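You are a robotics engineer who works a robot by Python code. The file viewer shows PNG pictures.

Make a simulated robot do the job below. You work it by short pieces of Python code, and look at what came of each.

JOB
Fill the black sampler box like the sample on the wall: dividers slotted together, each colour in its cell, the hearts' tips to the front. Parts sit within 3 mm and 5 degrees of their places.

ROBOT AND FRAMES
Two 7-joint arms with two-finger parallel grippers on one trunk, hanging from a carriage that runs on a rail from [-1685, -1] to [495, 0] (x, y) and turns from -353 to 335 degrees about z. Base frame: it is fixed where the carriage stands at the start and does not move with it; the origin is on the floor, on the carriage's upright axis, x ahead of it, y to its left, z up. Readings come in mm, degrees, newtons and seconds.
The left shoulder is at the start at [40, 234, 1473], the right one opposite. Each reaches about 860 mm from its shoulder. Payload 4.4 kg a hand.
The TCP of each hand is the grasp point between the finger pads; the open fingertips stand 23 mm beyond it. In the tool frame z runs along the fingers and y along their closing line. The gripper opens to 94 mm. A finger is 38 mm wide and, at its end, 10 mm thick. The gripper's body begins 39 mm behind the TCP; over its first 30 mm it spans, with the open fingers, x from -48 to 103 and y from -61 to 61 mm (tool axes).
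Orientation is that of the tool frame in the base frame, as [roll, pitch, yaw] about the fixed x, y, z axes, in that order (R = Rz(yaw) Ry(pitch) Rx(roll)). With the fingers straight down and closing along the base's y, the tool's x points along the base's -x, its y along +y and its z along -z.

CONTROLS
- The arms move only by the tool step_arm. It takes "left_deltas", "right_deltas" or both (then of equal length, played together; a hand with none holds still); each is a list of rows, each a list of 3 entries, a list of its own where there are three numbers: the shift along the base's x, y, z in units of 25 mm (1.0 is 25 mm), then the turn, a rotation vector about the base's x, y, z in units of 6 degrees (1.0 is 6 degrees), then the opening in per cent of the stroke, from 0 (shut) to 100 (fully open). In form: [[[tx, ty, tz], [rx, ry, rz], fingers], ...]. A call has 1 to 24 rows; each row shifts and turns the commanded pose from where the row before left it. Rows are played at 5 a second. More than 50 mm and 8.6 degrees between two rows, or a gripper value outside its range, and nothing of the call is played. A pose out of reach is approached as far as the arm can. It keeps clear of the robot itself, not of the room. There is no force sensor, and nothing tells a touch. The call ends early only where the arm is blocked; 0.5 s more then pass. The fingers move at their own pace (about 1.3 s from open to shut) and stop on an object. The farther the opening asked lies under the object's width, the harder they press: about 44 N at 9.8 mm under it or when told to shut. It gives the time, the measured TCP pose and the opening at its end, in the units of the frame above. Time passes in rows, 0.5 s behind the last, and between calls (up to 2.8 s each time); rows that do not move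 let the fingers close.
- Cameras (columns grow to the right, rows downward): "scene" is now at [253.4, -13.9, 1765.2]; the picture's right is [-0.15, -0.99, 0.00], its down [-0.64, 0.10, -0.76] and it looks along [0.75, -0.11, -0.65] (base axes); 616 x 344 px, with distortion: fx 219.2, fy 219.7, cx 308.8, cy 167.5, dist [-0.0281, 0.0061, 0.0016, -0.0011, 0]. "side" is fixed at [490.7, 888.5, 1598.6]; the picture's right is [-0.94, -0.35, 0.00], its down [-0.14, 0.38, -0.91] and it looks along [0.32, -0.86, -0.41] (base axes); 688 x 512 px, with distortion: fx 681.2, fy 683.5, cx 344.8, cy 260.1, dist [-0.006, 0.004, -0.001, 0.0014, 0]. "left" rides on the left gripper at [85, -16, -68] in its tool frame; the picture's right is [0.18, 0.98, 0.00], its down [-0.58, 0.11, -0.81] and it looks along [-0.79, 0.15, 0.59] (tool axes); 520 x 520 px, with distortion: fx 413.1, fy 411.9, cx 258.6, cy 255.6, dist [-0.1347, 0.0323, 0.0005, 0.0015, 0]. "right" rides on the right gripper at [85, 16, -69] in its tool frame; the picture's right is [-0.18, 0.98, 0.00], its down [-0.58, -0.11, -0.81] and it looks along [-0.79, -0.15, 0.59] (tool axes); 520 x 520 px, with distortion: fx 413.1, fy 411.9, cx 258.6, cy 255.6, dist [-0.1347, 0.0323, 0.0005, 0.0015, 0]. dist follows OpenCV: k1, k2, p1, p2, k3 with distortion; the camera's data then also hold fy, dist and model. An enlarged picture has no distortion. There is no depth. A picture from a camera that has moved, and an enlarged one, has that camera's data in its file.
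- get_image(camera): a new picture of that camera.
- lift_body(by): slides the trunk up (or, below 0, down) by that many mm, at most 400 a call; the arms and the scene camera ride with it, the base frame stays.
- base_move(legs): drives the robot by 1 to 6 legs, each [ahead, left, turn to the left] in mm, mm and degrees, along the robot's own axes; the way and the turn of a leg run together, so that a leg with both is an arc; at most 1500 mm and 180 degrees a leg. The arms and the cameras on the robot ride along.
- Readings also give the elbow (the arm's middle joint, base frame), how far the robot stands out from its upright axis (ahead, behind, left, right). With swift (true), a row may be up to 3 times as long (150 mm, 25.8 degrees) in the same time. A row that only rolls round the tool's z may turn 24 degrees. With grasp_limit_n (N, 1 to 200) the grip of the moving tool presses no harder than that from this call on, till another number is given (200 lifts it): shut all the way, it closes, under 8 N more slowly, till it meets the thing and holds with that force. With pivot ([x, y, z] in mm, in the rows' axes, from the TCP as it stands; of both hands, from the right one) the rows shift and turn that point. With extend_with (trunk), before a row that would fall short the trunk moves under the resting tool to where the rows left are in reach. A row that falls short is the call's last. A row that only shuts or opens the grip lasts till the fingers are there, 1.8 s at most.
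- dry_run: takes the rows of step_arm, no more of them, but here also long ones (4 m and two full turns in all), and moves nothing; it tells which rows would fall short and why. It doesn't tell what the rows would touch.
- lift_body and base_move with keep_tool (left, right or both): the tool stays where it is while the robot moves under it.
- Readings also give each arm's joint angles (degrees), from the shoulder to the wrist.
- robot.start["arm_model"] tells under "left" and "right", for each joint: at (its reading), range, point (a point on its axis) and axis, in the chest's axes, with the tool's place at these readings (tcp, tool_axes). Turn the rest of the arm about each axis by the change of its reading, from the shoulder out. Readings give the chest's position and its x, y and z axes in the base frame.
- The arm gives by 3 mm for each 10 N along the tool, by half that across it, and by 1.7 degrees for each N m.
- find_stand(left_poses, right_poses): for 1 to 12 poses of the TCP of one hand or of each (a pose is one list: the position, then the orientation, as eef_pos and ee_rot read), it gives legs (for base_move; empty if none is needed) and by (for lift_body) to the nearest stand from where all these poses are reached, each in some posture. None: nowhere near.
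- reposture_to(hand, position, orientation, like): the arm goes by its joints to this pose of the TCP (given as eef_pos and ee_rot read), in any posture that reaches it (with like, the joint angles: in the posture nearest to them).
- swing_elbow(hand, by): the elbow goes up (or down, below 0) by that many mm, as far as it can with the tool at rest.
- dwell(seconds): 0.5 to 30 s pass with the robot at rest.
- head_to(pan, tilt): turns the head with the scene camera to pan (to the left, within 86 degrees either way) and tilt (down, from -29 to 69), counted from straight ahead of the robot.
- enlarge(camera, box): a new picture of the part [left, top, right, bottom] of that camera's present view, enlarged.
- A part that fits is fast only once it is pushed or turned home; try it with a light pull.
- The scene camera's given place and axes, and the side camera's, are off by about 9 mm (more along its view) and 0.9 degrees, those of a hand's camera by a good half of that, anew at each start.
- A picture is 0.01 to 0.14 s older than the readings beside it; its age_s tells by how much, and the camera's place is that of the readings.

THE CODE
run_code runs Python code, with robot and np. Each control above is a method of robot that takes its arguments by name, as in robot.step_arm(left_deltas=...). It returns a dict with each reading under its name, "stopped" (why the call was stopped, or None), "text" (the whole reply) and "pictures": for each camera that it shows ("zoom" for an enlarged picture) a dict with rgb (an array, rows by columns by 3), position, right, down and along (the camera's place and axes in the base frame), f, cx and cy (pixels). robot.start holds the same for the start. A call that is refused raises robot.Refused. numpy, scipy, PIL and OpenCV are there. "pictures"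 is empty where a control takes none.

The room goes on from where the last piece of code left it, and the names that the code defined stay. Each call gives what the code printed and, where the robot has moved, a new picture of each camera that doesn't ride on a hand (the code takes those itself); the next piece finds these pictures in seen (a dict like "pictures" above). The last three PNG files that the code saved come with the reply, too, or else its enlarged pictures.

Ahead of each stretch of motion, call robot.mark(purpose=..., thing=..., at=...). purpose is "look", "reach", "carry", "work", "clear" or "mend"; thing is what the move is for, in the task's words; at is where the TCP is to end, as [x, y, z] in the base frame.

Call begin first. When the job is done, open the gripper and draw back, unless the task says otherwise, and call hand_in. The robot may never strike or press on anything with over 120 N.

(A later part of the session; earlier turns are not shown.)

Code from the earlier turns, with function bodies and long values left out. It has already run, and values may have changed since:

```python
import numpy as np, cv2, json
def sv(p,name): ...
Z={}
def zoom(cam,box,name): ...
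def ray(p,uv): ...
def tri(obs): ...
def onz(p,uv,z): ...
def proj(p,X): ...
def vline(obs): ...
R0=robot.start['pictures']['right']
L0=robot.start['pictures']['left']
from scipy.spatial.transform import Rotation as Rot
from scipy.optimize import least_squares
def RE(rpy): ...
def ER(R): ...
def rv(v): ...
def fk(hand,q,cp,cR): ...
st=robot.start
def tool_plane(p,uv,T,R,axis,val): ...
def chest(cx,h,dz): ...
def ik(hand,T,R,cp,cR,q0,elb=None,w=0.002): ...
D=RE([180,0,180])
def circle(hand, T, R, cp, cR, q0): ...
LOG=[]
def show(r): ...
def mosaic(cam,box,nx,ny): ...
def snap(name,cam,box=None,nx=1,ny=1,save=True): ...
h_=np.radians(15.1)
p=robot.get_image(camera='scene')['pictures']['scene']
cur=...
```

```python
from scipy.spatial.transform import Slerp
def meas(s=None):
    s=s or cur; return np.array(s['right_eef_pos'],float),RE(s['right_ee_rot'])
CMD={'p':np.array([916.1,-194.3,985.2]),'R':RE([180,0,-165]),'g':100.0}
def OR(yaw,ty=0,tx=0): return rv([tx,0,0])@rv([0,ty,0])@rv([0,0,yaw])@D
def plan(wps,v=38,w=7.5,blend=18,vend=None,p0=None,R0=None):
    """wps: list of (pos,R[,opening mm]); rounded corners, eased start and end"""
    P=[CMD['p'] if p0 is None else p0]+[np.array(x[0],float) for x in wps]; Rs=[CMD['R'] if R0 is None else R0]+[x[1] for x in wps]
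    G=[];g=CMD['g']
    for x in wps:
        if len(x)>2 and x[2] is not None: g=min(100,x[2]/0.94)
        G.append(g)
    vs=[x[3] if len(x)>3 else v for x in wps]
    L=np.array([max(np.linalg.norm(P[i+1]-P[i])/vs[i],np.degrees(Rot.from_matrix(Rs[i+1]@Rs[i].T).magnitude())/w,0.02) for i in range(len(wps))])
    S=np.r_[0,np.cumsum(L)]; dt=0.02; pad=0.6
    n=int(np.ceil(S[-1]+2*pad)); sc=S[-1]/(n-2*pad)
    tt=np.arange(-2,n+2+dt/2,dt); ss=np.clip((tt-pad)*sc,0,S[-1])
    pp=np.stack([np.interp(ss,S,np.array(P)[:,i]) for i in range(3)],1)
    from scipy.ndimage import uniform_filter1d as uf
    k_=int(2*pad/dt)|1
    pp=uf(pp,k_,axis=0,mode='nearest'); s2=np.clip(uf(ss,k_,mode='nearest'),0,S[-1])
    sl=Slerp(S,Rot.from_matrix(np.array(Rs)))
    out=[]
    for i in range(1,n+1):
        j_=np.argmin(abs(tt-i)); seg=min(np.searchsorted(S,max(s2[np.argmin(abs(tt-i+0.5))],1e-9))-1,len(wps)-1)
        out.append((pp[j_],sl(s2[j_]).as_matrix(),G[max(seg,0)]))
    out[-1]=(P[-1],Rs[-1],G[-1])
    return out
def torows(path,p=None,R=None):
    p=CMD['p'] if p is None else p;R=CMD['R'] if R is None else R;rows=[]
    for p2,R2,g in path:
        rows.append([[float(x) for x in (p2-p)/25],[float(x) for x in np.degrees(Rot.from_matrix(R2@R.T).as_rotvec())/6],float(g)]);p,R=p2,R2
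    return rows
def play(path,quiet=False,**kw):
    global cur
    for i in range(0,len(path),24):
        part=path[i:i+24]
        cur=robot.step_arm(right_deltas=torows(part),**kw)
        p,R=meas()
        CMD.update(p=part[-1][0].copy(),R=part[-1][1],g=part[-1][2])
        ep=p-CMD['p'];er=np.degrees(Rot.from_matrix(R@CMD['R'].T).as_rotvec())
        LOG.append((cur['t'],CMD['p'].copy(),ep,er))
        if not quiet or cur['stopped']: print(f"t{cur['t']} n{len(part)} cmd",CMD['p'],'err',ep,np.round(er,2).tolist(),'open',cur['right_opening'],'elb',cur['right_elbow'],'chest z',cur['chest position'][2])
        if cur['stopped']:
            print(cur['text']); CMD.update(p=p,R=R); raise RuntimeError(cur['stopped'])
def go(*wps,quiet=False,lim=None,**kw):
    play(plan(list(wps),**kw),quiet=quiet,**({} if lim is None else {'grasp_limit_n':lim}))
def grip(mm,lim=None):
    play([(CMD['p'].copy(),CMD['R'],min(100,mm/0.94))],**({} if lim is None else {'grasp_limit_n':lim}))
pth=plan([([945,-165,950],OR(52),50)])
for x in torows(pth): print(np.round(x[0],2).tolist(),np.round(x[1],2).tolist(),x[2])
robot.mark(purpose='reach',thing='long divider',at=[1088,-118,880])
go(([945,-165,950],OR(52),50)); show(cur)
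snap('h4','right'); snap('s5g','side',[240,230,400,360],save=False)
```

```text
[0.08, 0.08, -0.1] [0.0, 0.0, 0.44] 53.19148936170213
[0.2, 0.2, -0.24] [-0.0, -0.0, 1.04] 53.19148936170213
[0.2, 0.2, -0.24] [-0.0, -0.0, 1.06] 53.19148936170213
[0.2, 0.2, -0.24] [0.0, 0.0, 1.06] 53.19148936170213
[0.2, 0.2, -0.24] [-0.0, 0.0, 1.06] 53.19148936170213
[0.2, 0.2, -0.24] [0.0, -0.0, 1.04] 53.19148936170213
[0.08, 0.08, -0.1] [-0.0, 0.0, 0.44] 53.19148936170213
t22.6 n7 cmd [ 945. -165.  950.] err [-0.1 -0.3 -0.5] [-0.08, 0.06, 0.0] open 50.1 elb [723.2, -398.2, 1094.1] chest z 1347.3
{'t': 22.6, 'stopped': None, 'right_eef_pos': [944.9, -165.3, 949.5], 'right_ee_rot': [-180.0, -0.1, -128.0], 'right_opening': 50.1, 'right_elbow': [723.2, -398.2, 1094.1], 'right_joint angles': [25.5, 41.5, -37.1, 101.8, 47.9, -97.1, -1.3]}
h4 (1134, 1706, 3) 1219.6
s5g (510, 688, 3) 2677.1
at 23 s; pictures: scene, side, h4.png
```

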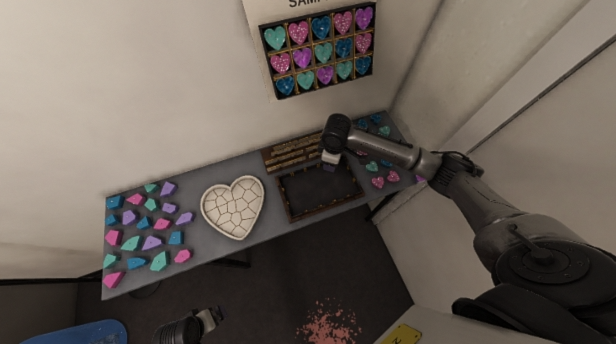

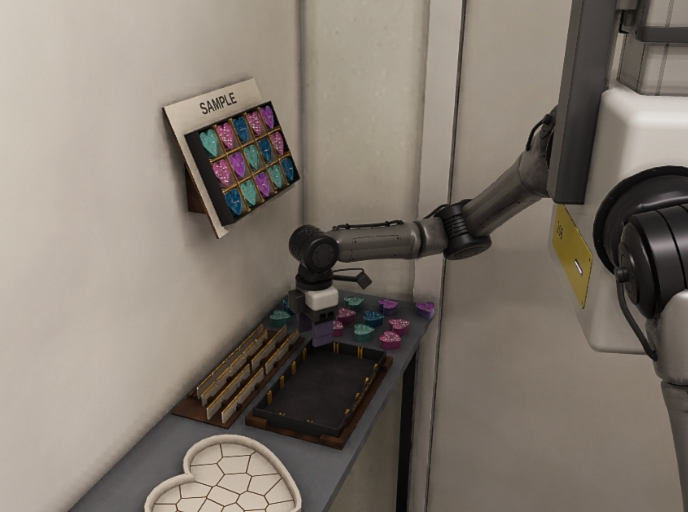

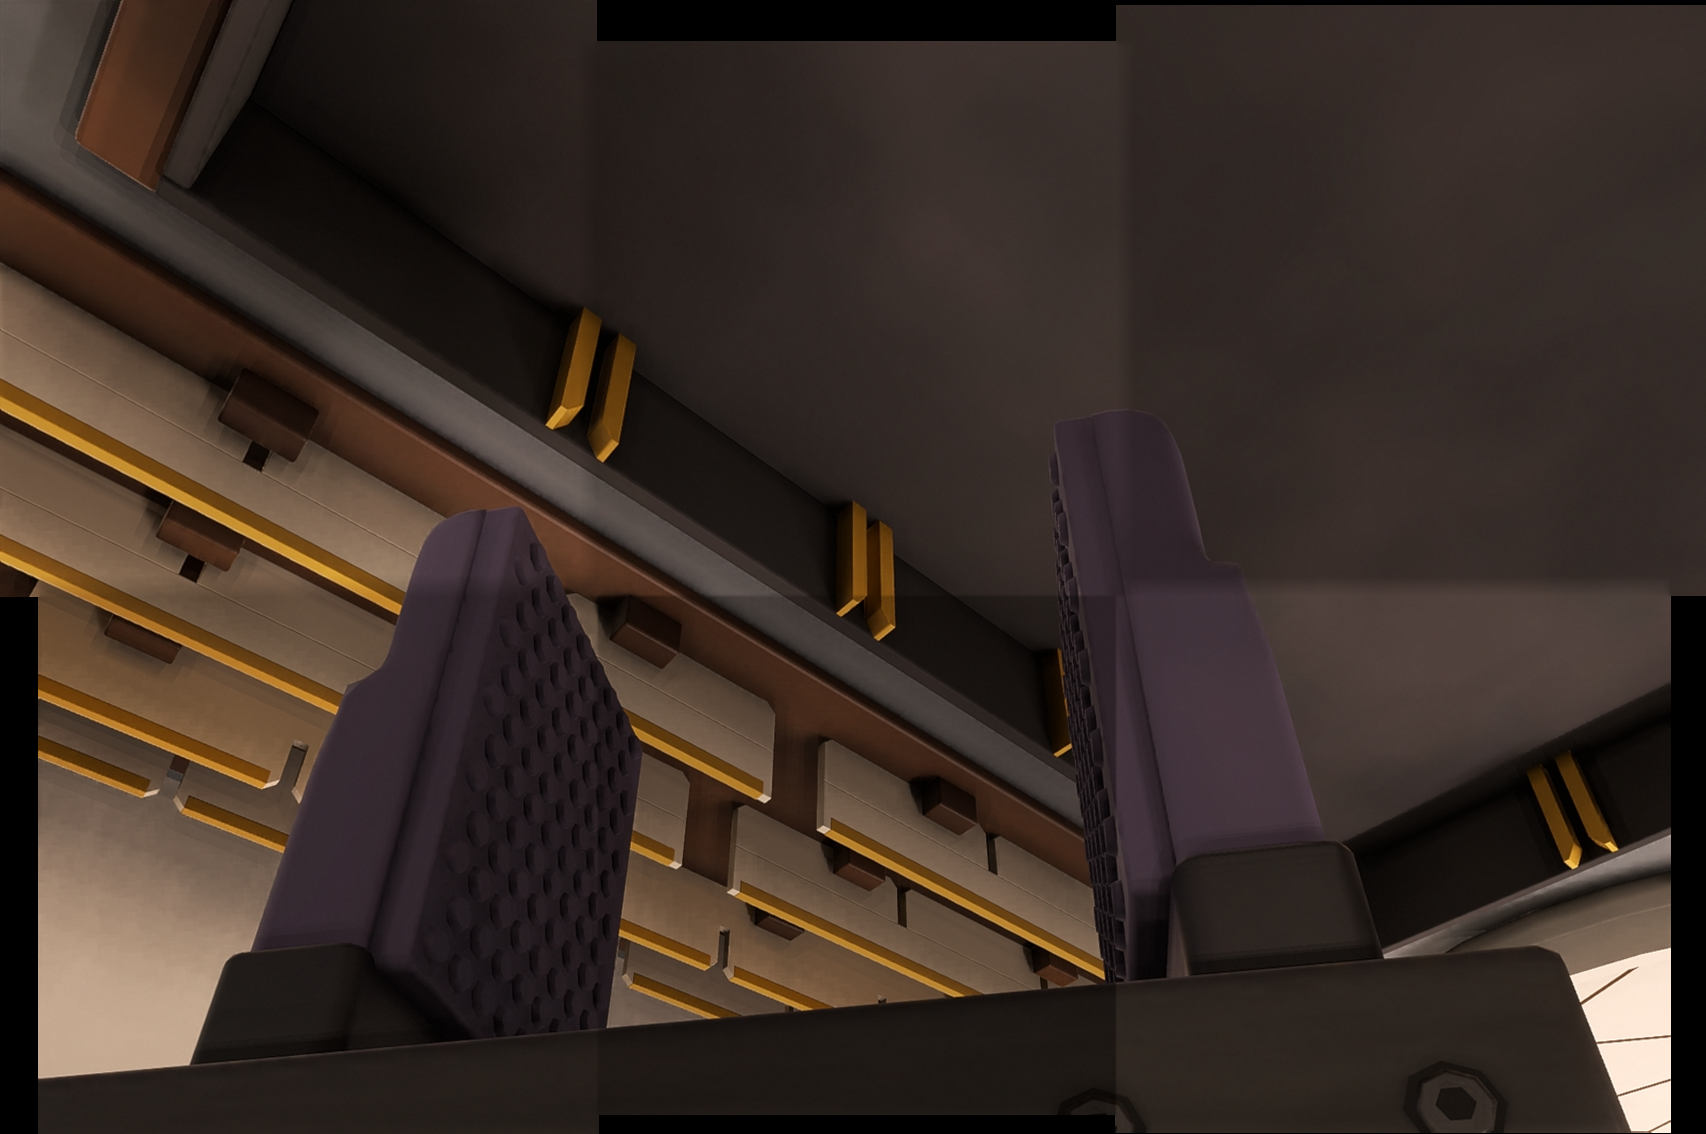

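```python
go(([1040,-130,932],OR(90,-5),9)); show(cur)
snap('h5','right'); snap('s6g','side',[190,260,350,390])
```

```text
t24.4 n7 cmd [1040. -130.  932.] err [0.7 2.  1.1] [-0.3, 0.3, 0.1] open 9.9 elb [781.3, -345.8, 1113.2] chest z 1347.3
{'t': 24.4, 'stopped': None, 'right_eef_pos': [1040.7, -128.0, 933.1], 'right_ee_rot': [-175.3, -0.3, -89.9], 'right_opening': 9.9, 'right_elbow': [781.3, -345.8, 1113.2], 'right_joint angles': [40.2, 34.6, -48.2, 80.2, 46.8, -86.8, -44.3]}
h5 (1134, 1706, 3) 1219.6
s6g (510, 688, 3) 2675.4
at 24 s; pictures: scene, side, h5.png, s6g.png
```

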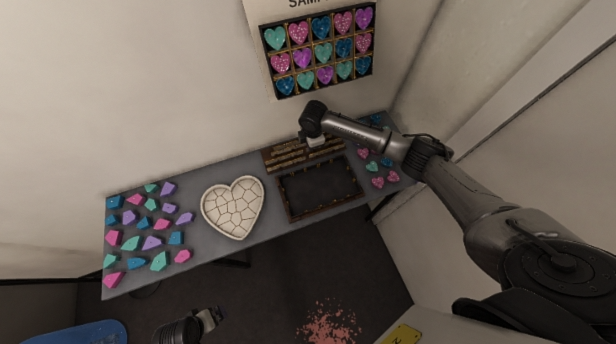

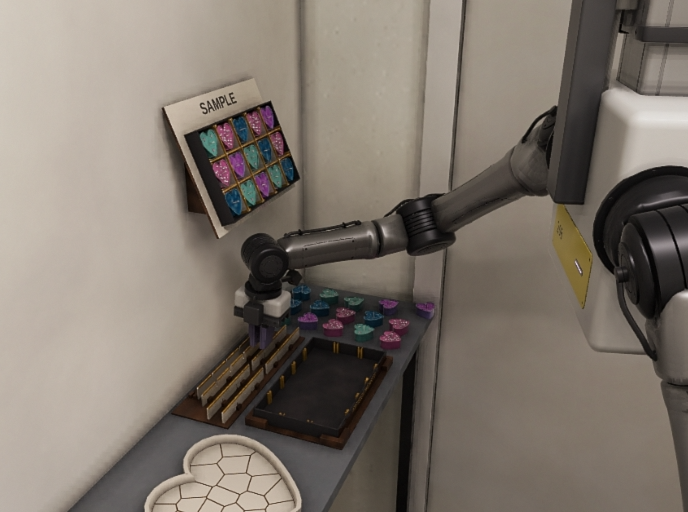

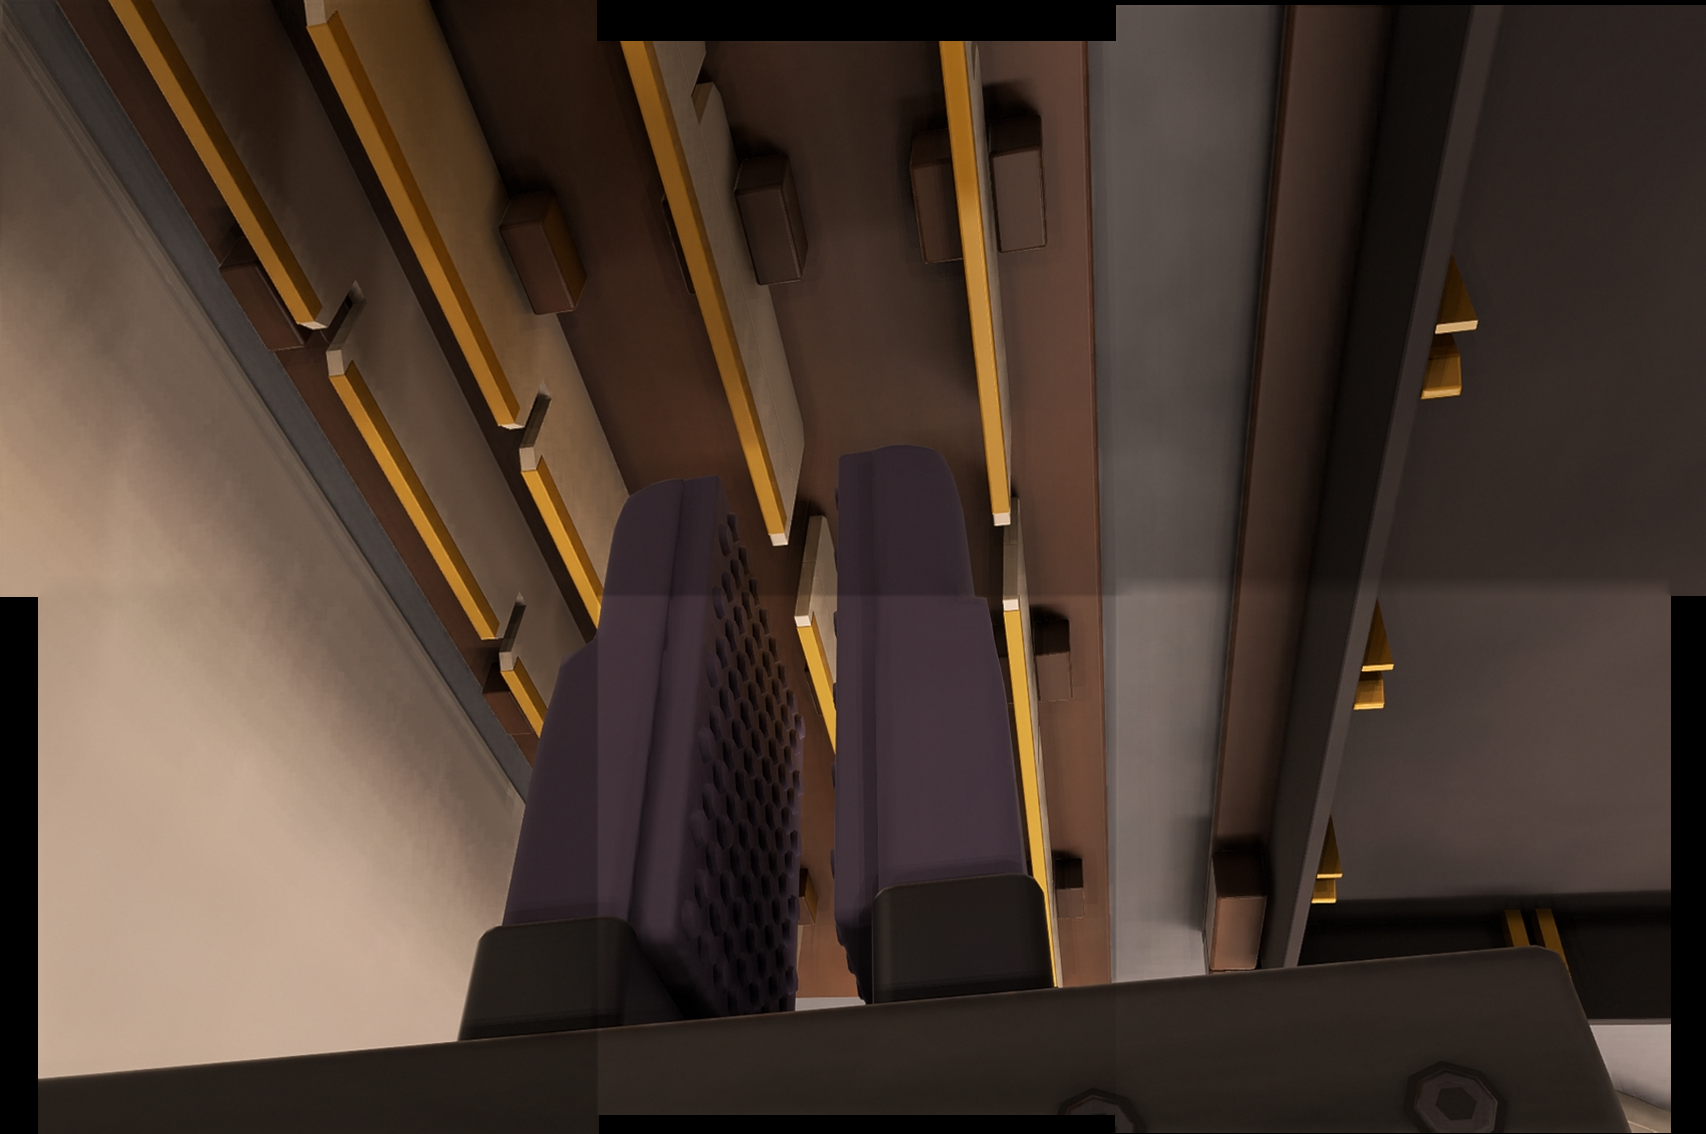

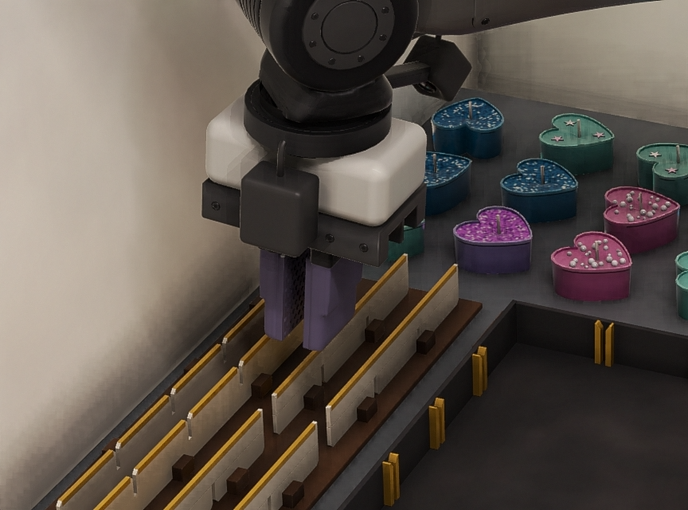

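```python
r=robot.get_image(camera='right'); print(r.keys()); print(r['text'][:300])
def CR(p): return np.stack([p['right'],p['down'],p['along']],1)
# nominal camera-in-tool from the readings
for n in ['h1','h2','h3','h4','h5']:
    T,R=meas(Z[n]['state']); print(n,np.round(R.T@(Z[n]['position']-T),2).tolist(),np.round(ER(R.T@CR(Z[n])),2).tolist(), Z[n]['position'])
T,R=meas(st);print(np.round(R.T@(R0['position']-T),2).tolist(),np.round(ER(R.T@CR(R0)),2).tolist())
T,R=np.array(st['left_eef_pos']),RE(st['left_ee_rot']);print(np.round(R.T@(L0['position']-T),2).tolist(),np.round(ER(R.T@CR(L0)),2).tolist())
print(r['pictures']['right']['position'])
```

```text
dict_keys(['stopped', 'text', 'taken', 'pictures'])
taken
h1 [86.42, 14.94, -68.6] [-53.78, 0.03, 100.64] [ 346.  -302.1 1062.6]
h2 [86.18, 14.5, -68.1] [-53.68, 0.11, 100.52] [ 708.5 -202.6 1102.1]
h3 [85.37, 15.21, -68.8] [-53.74, 0.07, 100.54] [ 830.2 -201.4 1054.1]
h4 [86.34, 16.14, -70.15] [-53.67, 0.08, 100.7] [ 879.1 -223.3 1019.8]
h5 [86.81, 16.28, -67.41] [-53.79, -0.03, 100.78] [1019.1 -214.5  999.4]
[84.1, 14.72, -67.57] [-53.7, -0.15, 100.69]
[86.12, -17.1, -67.75] [-53.84, 0.02, 79.45]
[1019.1 -214.5  999.4]
at 24 s; pictures: none, as the robot has not moved
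```

```python
C_NOM=np.array([85.4,15.8,-68.5]); RC_NOM=RE([-53.75,0,100.6])
def toolpose(p,wt=0.5):
    Rc=CR(p); U,_,Vt=np.linalg.svd(Rc); Rc=U@Vt
    R1=Rc@RC_NOM.T; T2,R2=meas(p['state'])
    R=Rot.from_rotvec(wt*Rot.from_matrix(R2@R1.T).as_rotvec()).as_matrix()@R1
    return (1-wt)*(p['position']-R@C_NOM)+wt*T2,R
OBS={
'BRf':{'h2':(664,691),'h3':(609,446),'h4':(252,101),'s1':(588,512)},
'BRt':{'h2':(655,751),'h3':(592,525),'h4':(191,188),'s1':(589,475)},
'RK':{'h2':(556,750),'h3':(460,562),'s1':(556,474)},
'S4r':{'h2':(571,837),'h3':(478,686),'s1':(532,437)},
'S4l':{'h2':(1037,858),'h3':(1164,722),'h4':(765,798),'h5':(1002,519),'s1':(407,576)},
'S3r':{'h2':(581,889),'h3':(500,773),'s1':(483,428)},
'S3l':{'h2':(1020,908),'h3':(1129,804),'h4':(678,865),'h5':(779,539),'s1':(354,566)},
'S2r':{'h2':(1083,861),'h3':(1230,727),'h4':(823,829),'h5':(1011,605),'s1':(394,590)},
'S1r':{'h2':(1063,911),'h3':(1190,808),'h4':(733,891),'h5':(803,621),'s1':(341,578)},
'g1r':{'h2':(818,759),'h3':(846,541),'h4':(555,428),'h5':(1477,329)},
'g1l':{'h2':(848,761),'h3':(894,544),'h4':(604,461),'h5':(1459,394)},
'g2r':{'h2':(997,769),'h3':(1122,558),'h4':(846,615),'h5':(1393,668)},
'g2l':{'h2':(1026,770),'h3':(1169,561),'h4':(884,640),'h5':(1383,708)},
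'L2r':{'h2':(678,940),'h3':(641,853),'s1':(409,445)},
'L1r':{'h2':(634,964),'h3':(583,888),'s1':(393,425)},
'L2s1':{'h2':(806,944),'h3':(822,860),'h4':(273,784),'h5':(511,426)},
'L1s1':{'h2':(760,967),'h3':(758,895),'h4':(151,793),'h5':(313,325)},
'FRt':{'h2':(613,213),'s1':(863,531)},
}
FING=[((316,541),-1,93.8,1),((472,768),-1,93.8,-1),((1305,383),1,93.8,1),((521,508),-1,50.1,1),((642,742),-1,50.1,-1),((1055,424),1,50.1,1),((718,477),-1,9.0,1),((839,457),1,9.0,1)]
HV=['h2','h3','h4','h5']
TP={n:toolpose(Z[n],0.15 if n=='h5' else 0.5) for n in HV}
def camv(p,pos,Rc):
    return dict(position=pos,right=Rc[:,0],down=Rc[:,1],along=Rc[:,2],f=p['f'],cx=p['cx'],cy=p['cy'],rgb=p['rgb'])
def handcam(p,T,R,hc): return camv(p,T+R@(C_NOM+hc[:3]),R@RC_NOM@rv(hc[3:6]))
def fixcam(p,sc):
    Rc=CR(p);U,_,Vt=np.linalg.svd(Rc);Rc=U@Vt
    return camv(p,p['position']+Rc@sc[:3],Rc@rv(sc[3:6]))
names=list(OBS)
X0=np.array([tri([(Z[v],uv) for v,uv in OBS[n].items()])[0] for n in names])
def unpack(x): return x[:6],x[6:12],x[12:14],x[14:14+6*len(HV)].reshape(-1,6),x[14+6*len(HV):].reshape(-1,3)
def res(x,pr=False):
    hc,sc,fg,dv,X=unpack(x)
    cams={n:handcam(Z[n],TP[n][0]+dv[i,:3],rv(dv[i,3:])@TP[n][1],hc) for i,n in enumerate(HV)};cams['s1']=fixcam(Z['s1'],sc)
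    o=[]
    for i,n in enumerate(names):
        e_=[proj(cams[v],X[i])[0]-uv for v,uv in OBS[n].items()]; o+=list(np.ravel(e_)/1.2)
        if pr: print(n,X[i],np.ravel(e_))
    c0=handcam(Z['h2'],np.zeros(3),np.eye(3),hc)
    for uv,s,op,sx in FING:
        e_=proj(c0,np.array([sx*(18.5+fg[1]),s*(op/2+fg[0]),22.5]))[0]-uv; o+=list(e_/3)
        if pr: print('fing',e_)
    return np.r_[o,hc[:3]/4,hc[3:]/0.5,sc[:3]/8,sc[3:]/0.7,(fg[0]-0.7)/1,fg[1]/0.5,(dv[:,:3]/0.5).ravel(),(dv[:,3:]/0.07).ravel()]
s=least_squares(res,np.r_[np.zeros(14+6*len(HV)),X0.ravel()],loss='soft_l1',f_scale=2)
res(s.x,True);hc,sc,fg,dv,X=unpack(s.x)
cov=np.linalg.inv(s.jac.T@s.jac);sd=np.sqrt(np.diag(cov))
print('hc',np.round(hc,2).tolist(),np.round(sd[:6],2).tolist());print('sc',np.round(sc,2).tolist(),'fg',fg);print(np.round(dv,2).tolist());print(sd[-3:])
```

```text
BRf [ 977.3 -235.6  860.8] [ 1.  -0.1  1.4  0.1 -1.  -0.2  1.6  0.4]
BRt [ 975.8 -235.3  885.1] [ 1.2 -0.5  0.7 -1.6 -1.5  1.   3.6  0.6]
RK [1014.6 -272.5  856.4] [ 1.4  0.6 -1.1 -0.1  0.1  1.2]
S4r [1026.6 -265.4  881.6] [ 0.2 -0.1 -0.3  0.5  0.5  1.1]
S4l [1027.4 -113.4  876.5] [  1.8  -1.8   0.5  -1.2  -2.9  -3.3  -1.4 202.8   1.9  -1.3]
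S3r [1058.2 -265.7  880.7] [-0.2 -0.7  0.2  0.5  0.1 -0.2]
S3l [1066.1 -111.   871.2] [  2.2  -2.2  -1.7   1.4 -14.3  -5.5   1.4 174.2 -12.3   3. ]
S2r [1027.2  -98.3  876.7] [  1.   -1.8   0.4  -1.6  -1.7  -2.1  -1.8 169.6   1.9  -1.3]
S1r [1065.1  -95.8  872. ] [  2.1  -2.2  -2.    1.5 -10.8  -3.3   1.8 145.7 -11.7   4.3]
g1r [ 973.7 -188.8  887. ] [ 0.5  3.3  1.6  0.3 -0.1 -0.5  0.2 -0.7]
g1l [ 973.7 -180.8  886.7] [-1.4  2.4 -2.3 -0.4  3.7  0.1 -0.4 -0.1]
g2r [ 972.8 -138.3  886.9] [ -2.9   3.    0.8   0.3   2.4   2.1   0.4 -10.8]
g2l [ 972.6 -129.8  886.7] [ -2.4   3.4  -0.1  -0.2   6.1   3.7   0.2 -11.9]
L2r [1090.1 -234.2  879.3] [-1.  -1.7  1.1  0.3 -0.4 -2.4]
L1r [1109.3 -251.3  879.2] [-0.6 -2.6  0.8  0.6 -0.3 -2.3]
L2s1 [1078.4 -187.5  886. ] [-0.6  1.7 -0.   0.8  1.6  2.3  0.5 -2.4]
L1s1 [1094.1 -203.8  887.5] [-1.3  1.3 -1.8  0.2  2.8 -0.1 -0.1 -0.1]
FRt [ 818.4 -234.3  890.9] [ 0.1 -0.6 -2.3 -1.5]
fing [-0.2 -9.8]
fing [ 2.2 -6.4]
fing [ 0.1 10.8]
fing [-3.6 -4.8]
fing [-2.6  2.7]
fing [1.4 4.3]
fing [ 0.1 -1.7]
fing [-2.4  1.9]
hc [4.37, 7.23, -5.22, -1.02, -0.77, -1.26] [0.64, 0.6, 0.65, 0.19, 0.24, 0.27]
sc [-4.94, 0.73, -47.81, 0.44, -0.13, -2.41] fg [1.3 0.2]
[[0.12, 0.69, -0.0, 0.06, 0.07, 0.05], [0.45, 0.03, 0.62, -0.01, -0.12, -0.05], [0.41, 0.36, -0.89, -0.66, 0.14, -0.05], [-2.17, -51.09, 0.12, 3.95, -0.13, 0.17]]
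[1.4 0.7 2.7]
at 24 s; pictures: none, as the robot has not moved
```

```python
OBS['g2r']['h5']=OBS['g1r'].pop('h5');OBS['g2l']['h5']=OBS['g1l'].pop('h5')
OBS['L2s1'].pop('h5');OBS['L1s1'].pop('h5')
OBS['L2s2']={'h2':(948,949),'h3':(1019,869),'h5':(511,426)}
OBS['L1s2']={'h2':(898,973),'h3':(948,904),'h5':(313,325)}
OBS['g3r']={'h2':(1173,777),'h4':(1060,755),'h5':(1393,668)}
OBS['g4r']={'h3':(1653,590),'h5':(1342,877)}
OBS['g4l']={'h3':(1692,593),'h5':(1335,902)}
names=list(OBS)
X0=np.array([tri([(Z[v],uv) for v,uv in OBS[n].items()])[0] for n in names])
s=least_squares(res,np.r_[np.zeros(14+6*len(HV)),X0.ravel()],loss='soft_l1',f_scale=2)
res(s.x,True);hc,sc,fg,dv,X=unpack(s.x)
cov=np.linalg.inv(s.jac.T@s.jac);sd=np.sqrt(np.diag(cov))
print('hc',np.round(hc,2).tolist(),np.round(sd[:6],2).tolist());print('sc',np.round(sc,2).tolist(),'fg',fg);print(np.round(dv,2).tolist());print(sd[-3:])
```

```text
BRf [ 976.3 -234.2  858.4] [-0.4 -0.5  0.1  0.2 -0.1  0.4  1.4  0.7]
BRt [ 975.8 -234.5  882. ] [-0.2 -1.  -0.3 -1.1 -0.3  1.2  0.9 -0.2]
RK [1011.7 -270.2  854.5] [ 1.4  1.3 -1.1 -0.4  0.1  1.4]
S4r [1023.  -263.6  880.3] [ 0.5  0.5 -0.4 -0.4 -0.2  0.1]
S4l [1025.1 -113.   879.2] [ 1.8  0.4  0.8  1.2 -0.4  0.2  0.4 -1.4 -0.1  0.3]
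S3r [1052.9 -263.7  880.2] [ 0.3  0.2 -0.2 -0.2 -0.2 -0.2]
S3l [1054.9 -113.   879.2] [ 1.6 -0.2  1.1  0.3 -1.3 -0.9 -0.  -0.1  0.3 -1.2]
S2r [1025.2  -98.1  879.5] [ 0.7  0.3  0.1  0.8 -0.1  0.7  0.6 -1.1 -0.5  0.8]
S1r [1054.8  -98.4  879.8] [ 0.5 -0.4 -0.4  0.6  0.1  0.6  0.3 -0.4 -0.1  0.6]
g1r [ 974.5 -187.6  884.2] [ 0.5  1.9  1.5  0.5 -0.5 -1.7]
g1l [ 976.7 -178.9  881.7] [ 0.3 -0.6 -0.6  0.4  0.3  0.1]
g2r [ 974.3 -136.1  884.6] [-0.7  0.9  2.   0.4  0.2  0.1 -0.  -0.9]
g2l [ 974.4 -127.9  884.3] [-1.7  0.5 -1.9 -0.9  0.8 -1.  -0.4  1.8]
L2r [1083.5 -232.8  880.1] [-0.7 -0.7  0.6  0.1 -0.3 -1. ]
L1r [1101.5 -249.5  879.9] [-0.  -1.4  0.1  0.8  0.  -0.4]
L2s1 [1082.2 -186.6  880.5] [-0.1 -0.6 -0.1 -0.6 -0.1  0.8]
L1s1 [1103.2 -202.9  878.6] [-0.  -0.6 -0.2  0.3  0.1  0.2]
FRt [ 822.2 -233.5  881.4] [ 0.1 -0.5 -1.3 -0.9]
L2s2 [1083.9 -134.9  879.5] [-0.4  0.1  0.3 -0.1 -0.   0. ]
L1s2 [1101.4 -151.3  880.1] [-0.3 -0.6 -0.2  0.  -0.   0.2]
g3r [974.5 -84.9 884.3] [-3.5  0.7  1.5 -1.2 -0.6  0.8]
g4r [974.6 -33.2 884.1] [-0.5 -0.8 -0.2  0.8]
g4l [974.8 -25.2 884.1] [-0.5 -0.8 -0.2  0.8]
fing [ 0.1 -0.1]
fing [ 1.4 -1.9]
fing [-0.6  0.4]
fing [-1.7  0.5]
fing [-1.6  3. ]
fing [ 2.3 -1.2]
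fing [ 3.  -0.6]
fing [-1.1  0.7]
hc [3.72, 4.94, -5.74, -0.71, -0.17, 0.05] [0.51, 0.45, 0.58, 0.14, 0.16, 0.14]
sc [-3.57, 0.78, 2.12, 0.0, 0.02, -0.32] fg [ 1.2 -0.2]
[[0.22, 0.12, -0.31, 0.04, 0.04, 0.01], [-0.28, -0.23, 0.17, -0.03, -0.03, -0.01], [-0.36, -0.28, 0.03, -0.05, -0.03, 0.06], [0.42, 0.4, 0.11, 0.04, 0.04, -0.06]]
[0.6 0.8 0.8]
at 24 s; pictures: none, as the robot has not moved
```

```python
def crop(p,box,s=4):
    im=p['rgb'] if isinstance(p,dict) else p
    l,t,rr,bb=box; return cv2.resize(im[t:bb,l:rr],None,fx=s,fy=s,interpolation=cv2.INTER_CUBIC)
def gam(im,g=0.6): return (255*(im/255.)**g).astype(np.uint8)
def hst(ims):
    h=max(i.shape[0] for i in ims); return np.hstack([np.pad(i,((0,h-i.shape[0]),(0,4),(0,0))) for i in ims])
sv(gam(hst([crop(Z['h3'],(830,435,910,555),5),crop(Z['h3'],(545,140,620,295),4),crop(Z['h3'],(790,810,880,900),5),crop(Z['h3'],(905,620,975,690),5)])),'t.png')
```

```text
at 24 s; pictures: t.png
```

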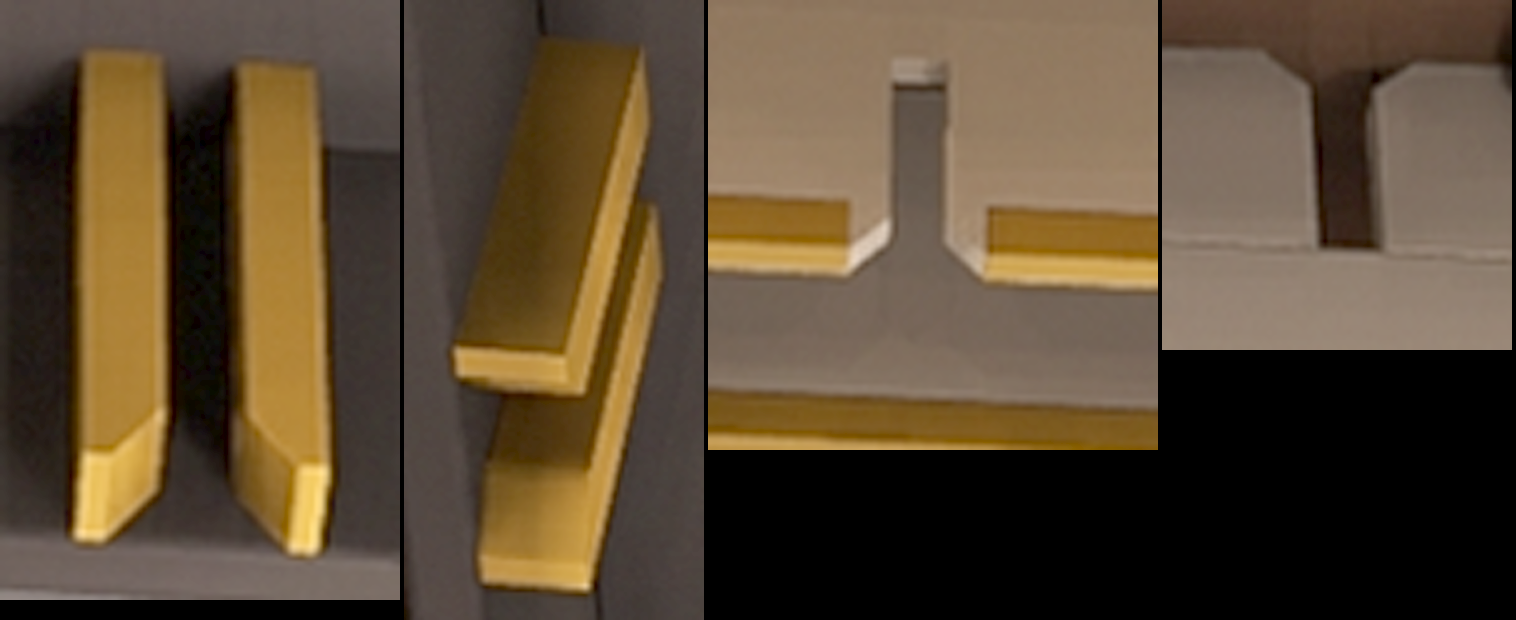

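```python
from scipy.ndimage import map_coordinates, gaussian_filter
def prism(poly,lo,hi,axes):
    """poly: Nx2 in axes[0],axes[1]; extruded on axes[2]"""
    poly=np.asarray(poly,float);n=len(poly);V=np.zeros((2*n,3))
    V[:n,axes[0]]=V[n:,axes[0]]=poly[:,0];V[:n,axes[1]]=V[n:,axes[1]]=poly[:,1];V[:n,axes[2]]=lo;V[n:,axes[2]]=hi
    return V
def boxv(x0,x1,y0,y1,z0,z1): return prism([(x0,y0),(x1,y0),(x1,y1),(x0,y1)],z0,z1,(0,1,2))
def planes(V):
    n=len(V)//2;c=V.mean(0);N=[];Dd=[]
    fs=[(i,(i+1)%n,i+n) for i in range(n)]+[(0,1,2),(n,n+1,n+2)]
    for a_,b_,c_ in fs:
        nn=np.cross(V[b_]-V[a_],V[c_]-V[a_]);nn/=np.linalg.norm(nn)+1e-12
        if nn@(V[a_]-c)<0: nn=-nn
        N.append(nn);Dd.append(nn@V[a_])
    return np.array(N),np.array(Dd)
def pedges(V):
    n=len(V)//2
    return [(i,(i+1)%n) for i in range(n)]+[(i+n,(i+1)%n+n) for i in range(n)]+[(i,i+n) for i in range(n)]
def visible(o,X,bodies,eps=0.06):
    vis=np.ones(len(X),bool);d=X-o;L=np.linalg.norm(d,axis=1)
    for V in bodies:
        N,Dd=planes(V);Dd=Dd-eps
        den=d@N.T;num=Dd-N@o
        with np.errstate(divide='ignore',invalid='ignore'): t=num/den
        t0=np.where(den<0,t,-np.inf).max(1);t1=np.where(den>0,t,np.inf).min(1)
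        vis&=~((t0<t1)&(t0<1)&(t1>0))
    return vis
def xf(V,p,R): return V@R.T+p
def gripper_bodies(op,grow=0.0):
    B=[]
    for s_ in (1,-1):
        y=op/2
        B+=[boxv(-19-grow,19+grow,s_*(y-grow),s_*(y+10.5+grow),0,23+grow),boxv(-19-grow,19+grow,s_*(y-grow),s_*(y+14+grow),-27,6),boxv(-21-grow,21+grow,s_*(y+3),s_*(y+15+grow),-39,-24)]
    B+=[boxv(-27,27+grow,-46,46,-85,-38+grow),boxv(-49,-26,-18,18,-95,-48),prism([(41*np.cos(a_),41*np.sin(a_)) for a_ in np.arange(8)*np.pi/4],-215,-85,(0,1,2))]
    return B
ARMB=[boxv(70,104,0,34,-90,-55),boxv(30,80,5,25,-100,-70)]
def boxmodel(P):
    """list of (V,use_edges); base frame"""
    B=[];hx,hy=P['hx'],P['hy'];z0=P['z0'];z1=z0+P['H'];w=P['wt']
    for s_ in (1,-1):
        B.append((boxv(s_*hx,s_*(hx+w),-hy-w,hy+w,z0-3,z1),False));B.append((boxv(-hx,hx,s_*hy,s_*(hy+w),z0-3,z1),False))
    g,t,dp=P['gg']/2,P['gt'],P['gd'];zt=z0+P['gH']
    def prof(c,s_): return [(c+s_*g,z0),(c+s_*(g+t),z0),(c+s_*(g+t),zt),(c+s_*(g+P['gc']),zt),(c+s_*g,zt-P['gz'])]
    for s_ in (1,-1):
        for e_ in (1,-1):
            for i in (-1.5,-.5,.5,1.5): B.append((prism(prof(i*P['py'],s_),e_*(hx-dp),e_*hx,(1,2,0)),True))
            for i in (-.5,.5): B.append((prism(prof(i*P['px'],s_),e_*(hy-dp),e_*hy,(0,2,1)),True))
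    R=rv([0,0,P['byaw']]);c=np.array([P['bx'],P['by'],0])
    return [(xf(V,c,R),u) for V,u in B]
def divider(P,kind):
    """local: length on y, thickness on x, z=0 at the top; returns list of (V,use)"""
    t=P['dt']/2;H=P['dH'];sw=P['sw']/2;ch=P['dc'];B=[];gs=P['gs'];e_=0.05
    if kind=='L':
        hl=P['Ll']/2;cs=[i*P['py'] for i in (-1.5,-.5,.5,1.5)];ed=[-hl]+cs+[hl]
        for i in range(5):
            a_=ed[i]+(sw if i else 0);b_=ed[i+1]-(sw if i<4 else 0)
            B.append((prism([(a_,-H/2),(b_,-H/2),(b_,-ch),(b_-ch,0),(a_+ch,0),(a_,-ch)],-t,t,(1,2,0)),[1,2,3,4,5,7,8,9,10,11,14,15,16,17]))
        B.append((prism([(-hl+ch,-H),(hl-ch,-H),(hl,-H+ch),(hl,-H/2),(-hl,-H/2),(-hl,-H+ch)],-t,t,(1,2,0)),[0,1,2,4,5,6,7,8,10,11]))
    else:
        hl=P['Sl']/2;cs=[i*P['px'] for i in (-.5,.5)];ed=[-hl]+cs+[hl]
        for i in range(3):
            a_=ed[i]+(sw if i else 0);b_=ed[i+1]-(sw if i<2 else 0)
            B.append((prism([(a_,-H/2),(b_,-H/2),(b_,-H+ch),(b_-ch,-H),(a_+ch,-H),(a_,-H+ch)],-t,t,(1,2,0)),[1,2,3,4,5,7,8,9,10,11]))
        B.append((prism([(-hl+ch,0),(hl-ch,0),(hl,-ch),(hl,-H/2),(-hl,-H/2),(-hl,-ch)],-t,t,(1,2,0)),[0,1,2,4,5,6,7,8,10,11,12,13,14,17]))
    return B
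def dpose(P,n): return np.array([P[n+'x'],P[n+'y'],P[n+'z']]),rv([0,0,P[n+'a']])@rv([P.get(n+'r',0),P.get(n+'t',0),0])
def divworld(P,n):
    p,R=dpose(P,n); return [(xf(V,p,R),u) for V,u in divider(P,n[0])]
def samples(cam,bodies,occ,step=1.5,margin=0.5):
    S=[]
    for bi,(V,u) in enumerate(bodies):
        if u is False: continue
        E=pedges(V)
        for ei in (range(len(E)) if u is True else u):
            a_,b_=E[ei];L=np.linalg.norm(V[a_]-V[b_])
            n=int(min(max(1,(L-2*margin)//step),25))
            for t in (margin+(np.arange(n)+.5)/n*(L-2*margin))/max(L,1e-6): S.append((bi,a_,b_,t))
    off=np.r_[0,np.cumsum([len(V) for V,u in bodies])];AV=np.vstack([V for V,u in bodies])
    S=np.array(S);ia=(off[S[:,0].astype(int)]+S[:,1]).astype(int);ib=(off[S[:,0].astype(int)]+S[:,2]).astype(int);t=S[:,3]
    X=AV[ia]+(AV[ib]-AV[ia])*t[:,None]
    ok=(X-cam['position'])@cam['along']>20;uv=proj(cam,X);h,w=cam['rgb'].shape[:2]
    ok&=(uv[:,0]>12)&(uv[:,0]<w-12)&(uv[:,1]>12)&(uv[:,1]<h-12)
    ia,ib,t,X,uv=ia[ok],ib[ok],t[ok],X[ok],uv[ok]
    ok=visible(cam['position'],X,[V for V,u in bodies]+occ)
    ia,ib,t,X,uv=ia[ok],ib[ok],t[ok],X[ok],uv[ok]
    dd=AV[ib]-AV[ia];tg=proj(cam,X+dd/np.linalg.norm(dd,axis=1)[:,None]*0.1)-uv;tg/=np.linalg.norm(tg,axis=1)[:,None]+1e-12
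    return ia,ib,t,uv,tg
_G={}
def gimg(rgb):
    k_=id(rgb)
    if k_ not in _G:
        if len(_G)>14: _G.pop(next(iter(_G)))
        im=(rgb/255.)**0.7*255; bad=cv2.dilate((rgb.sum(2)==0).astype(np.uint8),np.ones((9,9)))>0
        im=gaussian_filter(im,(0.7,0.7,0));im[bad]=np.nan;_G[k_]=(im,rgb)
    return _G[k_][0]
def search(cam,uv,tg,rad,thr=4,tl=2):
    im=gimg(cam['rgb']);nr=np.stack([-tg[:,1],tg[:,0]],1);ss=np.arange(-rad-1,rad+1.01,0.5);ts=np.linspace(-tl,tl,5)
    pts=uv[:,None,None,:]+ss[None,:,None,None]*nr[:,None,None,:]+ts[None,None,:,None]*tg[:,None,None,:]
    pr=np.stack([map_coordinates(im[...,c_],[pts[...,1],pts[...,0]],order=1,mode='nearest') for c_ in range(3)],-1).mean(2)
    g=np.nan_to_num(np.linalg.norm(pr[:,2:]-pr[:,:-2],axis=2));s2=ss[1:-1]
    pk=np.zeros_like(g,bool);pk[:,1:-1]=(g[:,1:-1]>=g[:,:-2])&(g[:,1:-1]>g[:,2:])
    sc_=np.where(pk&(g>thr),np.sqrt(g)*np.exp(-0.5*(s2/(0.7*rad))**2),0);i=sc_.argmax(1).clip(1,len(s2)-2);r_=np.arange(len(uv))
    a_,b_,c_=g[r_,i-1],g[r_,i],g[r_,i+1];d=s2[i]+0.5*np.clip(0.5*(a_-c_)/np.minimum(a_-2*b_+c_,-1e-6),-1,1)
    return sc_.max(1)>0,uv+d[:,None]*nr,nr,b_
def overlay(cam,bodies,occ=[],box=None,s=1,col=(0,255,0),g=0.7):
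    ia,ib,t,uv,tg=samples(cam,[(V,True if u is False else u) for V,u in bodies],occ,step=0.8,margin=0.1)
    h,w=cam['rgb'].shape[:2];box=box or (0,0,w,h);box=[int(max(0,x)) for x in box];im=gam(crop(cam,box,s),g)
    for u in uv: cv2.circle(im,(int(((u[0]-box[0]+.5)*s-.5)*8),int(((u[1]-box[1]+.5)*s-.5)*8)),6,col,-1,cv2.LINE_AA,3)
    return im
def efit(P,free,views,rads=(6,4,2.5,2),extra=None,verbose=True,sig=1.5):
    """free: {name:(prior sigma)}; views: list of fn(P)->(cam,bodies,occ)"""
    keys=list(free);x0=np.array([P[k_] for k_ in keys],float);pr=np.array([PRI.get(k_,P[k_]) for k_ in keys]);sg=np.array([free[k_] for k_ in keys]);x=x0.copy()
    def mk(x): Q=dict(P);Q.update(zip(keys,x));return Q
    for rad in rads:
        M=[]
        for vf in views:
            cam,B,occ=vf(mk(x));ia,ib,t,uv,tg=samples(cam,B,occ)
            if len(uv)==0: M.append(None);continue
            ok,m_,nr,gg=search(cam,uv,tg,rad);M.append((ia[ok],ib[ok],t[ok],m_[ok],nr[ok]))
        def rs(x,split=False):
            Q=mk(x);o=[]
            for vf,m_ in zip(views,M):
                if m_ is None: o.append(np.zeros(0));continue
                cam,B,occ=vf(Q);AV=np.vstack([V for V,u in B]);ia,ib,t,mm,nr=m_
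                o.append(((proj(cam,AV[ia]+(AV[ib]-AV[ia])*t[:,None])-mm)*nr).sum(1))
            return o if split else np.concatenate(o)
        def rp(x): return np.r_[(x-pr)/sg,[] if extra is None else extra(mk(x))]
        r0=rs(x);p0=rp(x);J=np.zeros((len(r0),len(x)));Jp=np.zeros((len(p0),len(x)))
        for i in range(len(x)):
            d=np.zeros(len(x));d[i]=0.01;J[:,i]=(rs(x+d)-r0)/0.01;Jp[:,i]=(rp(x+d)-p0)/0.01
        dx=np.zeros(len(x))
        for it in range(12):
            e_=r0+J@dx;w=1/(1+(e_/max(0.7,rad/3))**2)/sig**2
            A=J.T@(J*w[:,None])+Jp.T@Jp;dx=-np.linalg.solve(A,J.T@(w*r0)+Jp.T@p0)
        x=x+dx
    if verbose: print('n/med',[(len(o),round(float(np.median(abs(o))),2)) if len(o) else 0 for o in rs(x,True)])
    Q=mk(x);Q['_sd']=dict(zip(keys,np.sqrt(np.diag(np.linalg.inv(A)))));return Q
P=dict(bx=899,by=-106.4,byaw=0,z0=858.4,H=24,hx=77,hy=128,wt=2.5,gg=2.9,gt=3,gd=5,gH=24,gc=2,gz=4,px=51.5,py=51.5,dt=2.2,dH=24,sw=2.7,dc=2,gs=3,Ll=254,Sl=152.3,
 L1x=1102,L1y=-123,L1z=880.5,L1a=0,L2x=1083.7,L2y=-106.6,L2z=880.5,L2a=0,S1x=1054.5,S1y=-23,S1z=880.5,S1a=0,S2x=1024.8,S2y=-23,S2z=880.5,S2a=0,S3x=1054,S3y=-188.3,S3z=880.5,S3a=0,S4x=1024,S4y=-188.3,S4z=880.5,S4a=0)
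for i in range(6): P['hc%d'%i]=hc[i];P['sc%d'%i]=sc[i]
for i,n in enumerate(HV):
    for j_ in range(6): P[n+'_%d'%j_]=dv[i,j_]
def g6(P,n): return np.array([P.get(n+str(i),0.) for i in range(6)])
def vtool(P,n): d=g6(P,n+'_'); return TP[n][0]+d[:3],rv(d[3:])@TP[n][1]
DIVS=['L1','L2','S1','S2','S3','S4']
_C={}
def scene0(P):
    key=tuple(v for k_,v in P.items() if not(k_.startswith(('hc','sc','cc','_')) or '_' in k_))
    if _C.get('k')!=key: _C['k']=key;_C['v']=boxmodel(P)+sum([divworld(P,n) for n in DIVS],[])
    return _C['v']
def hview(n,scene):
    def f_(P):
        T,R=vtool(P,n);return handcam(Z[n],T,R,g6(P,'hc')),scene(P),[xf(V,T,R) for V in GB[n]]
    GB[n]=gripper_bodies(Z[n]['state']['right_opening'],0.6);return f_
GB={}
def sview(n,scene,grip=True):
    T,R=meas(Z[n]['state']);occ=[xf(V,T,R) for V in gripper_bodies(Z[n]['state']['right_opening'],1)+ARMB] if grip else []
    return lambda P:(fixcam(Z[n],g6(P,'sc')),scene(P),occ)
V0=[hview(n,scene0) for n in HV]+[sview('s1',scene0)]
sv(overlay(*V0[1](P),box=(440,130,1340,940),s=1.5),'t.png')
```

```text
at 24 s; pictures: t.png
```

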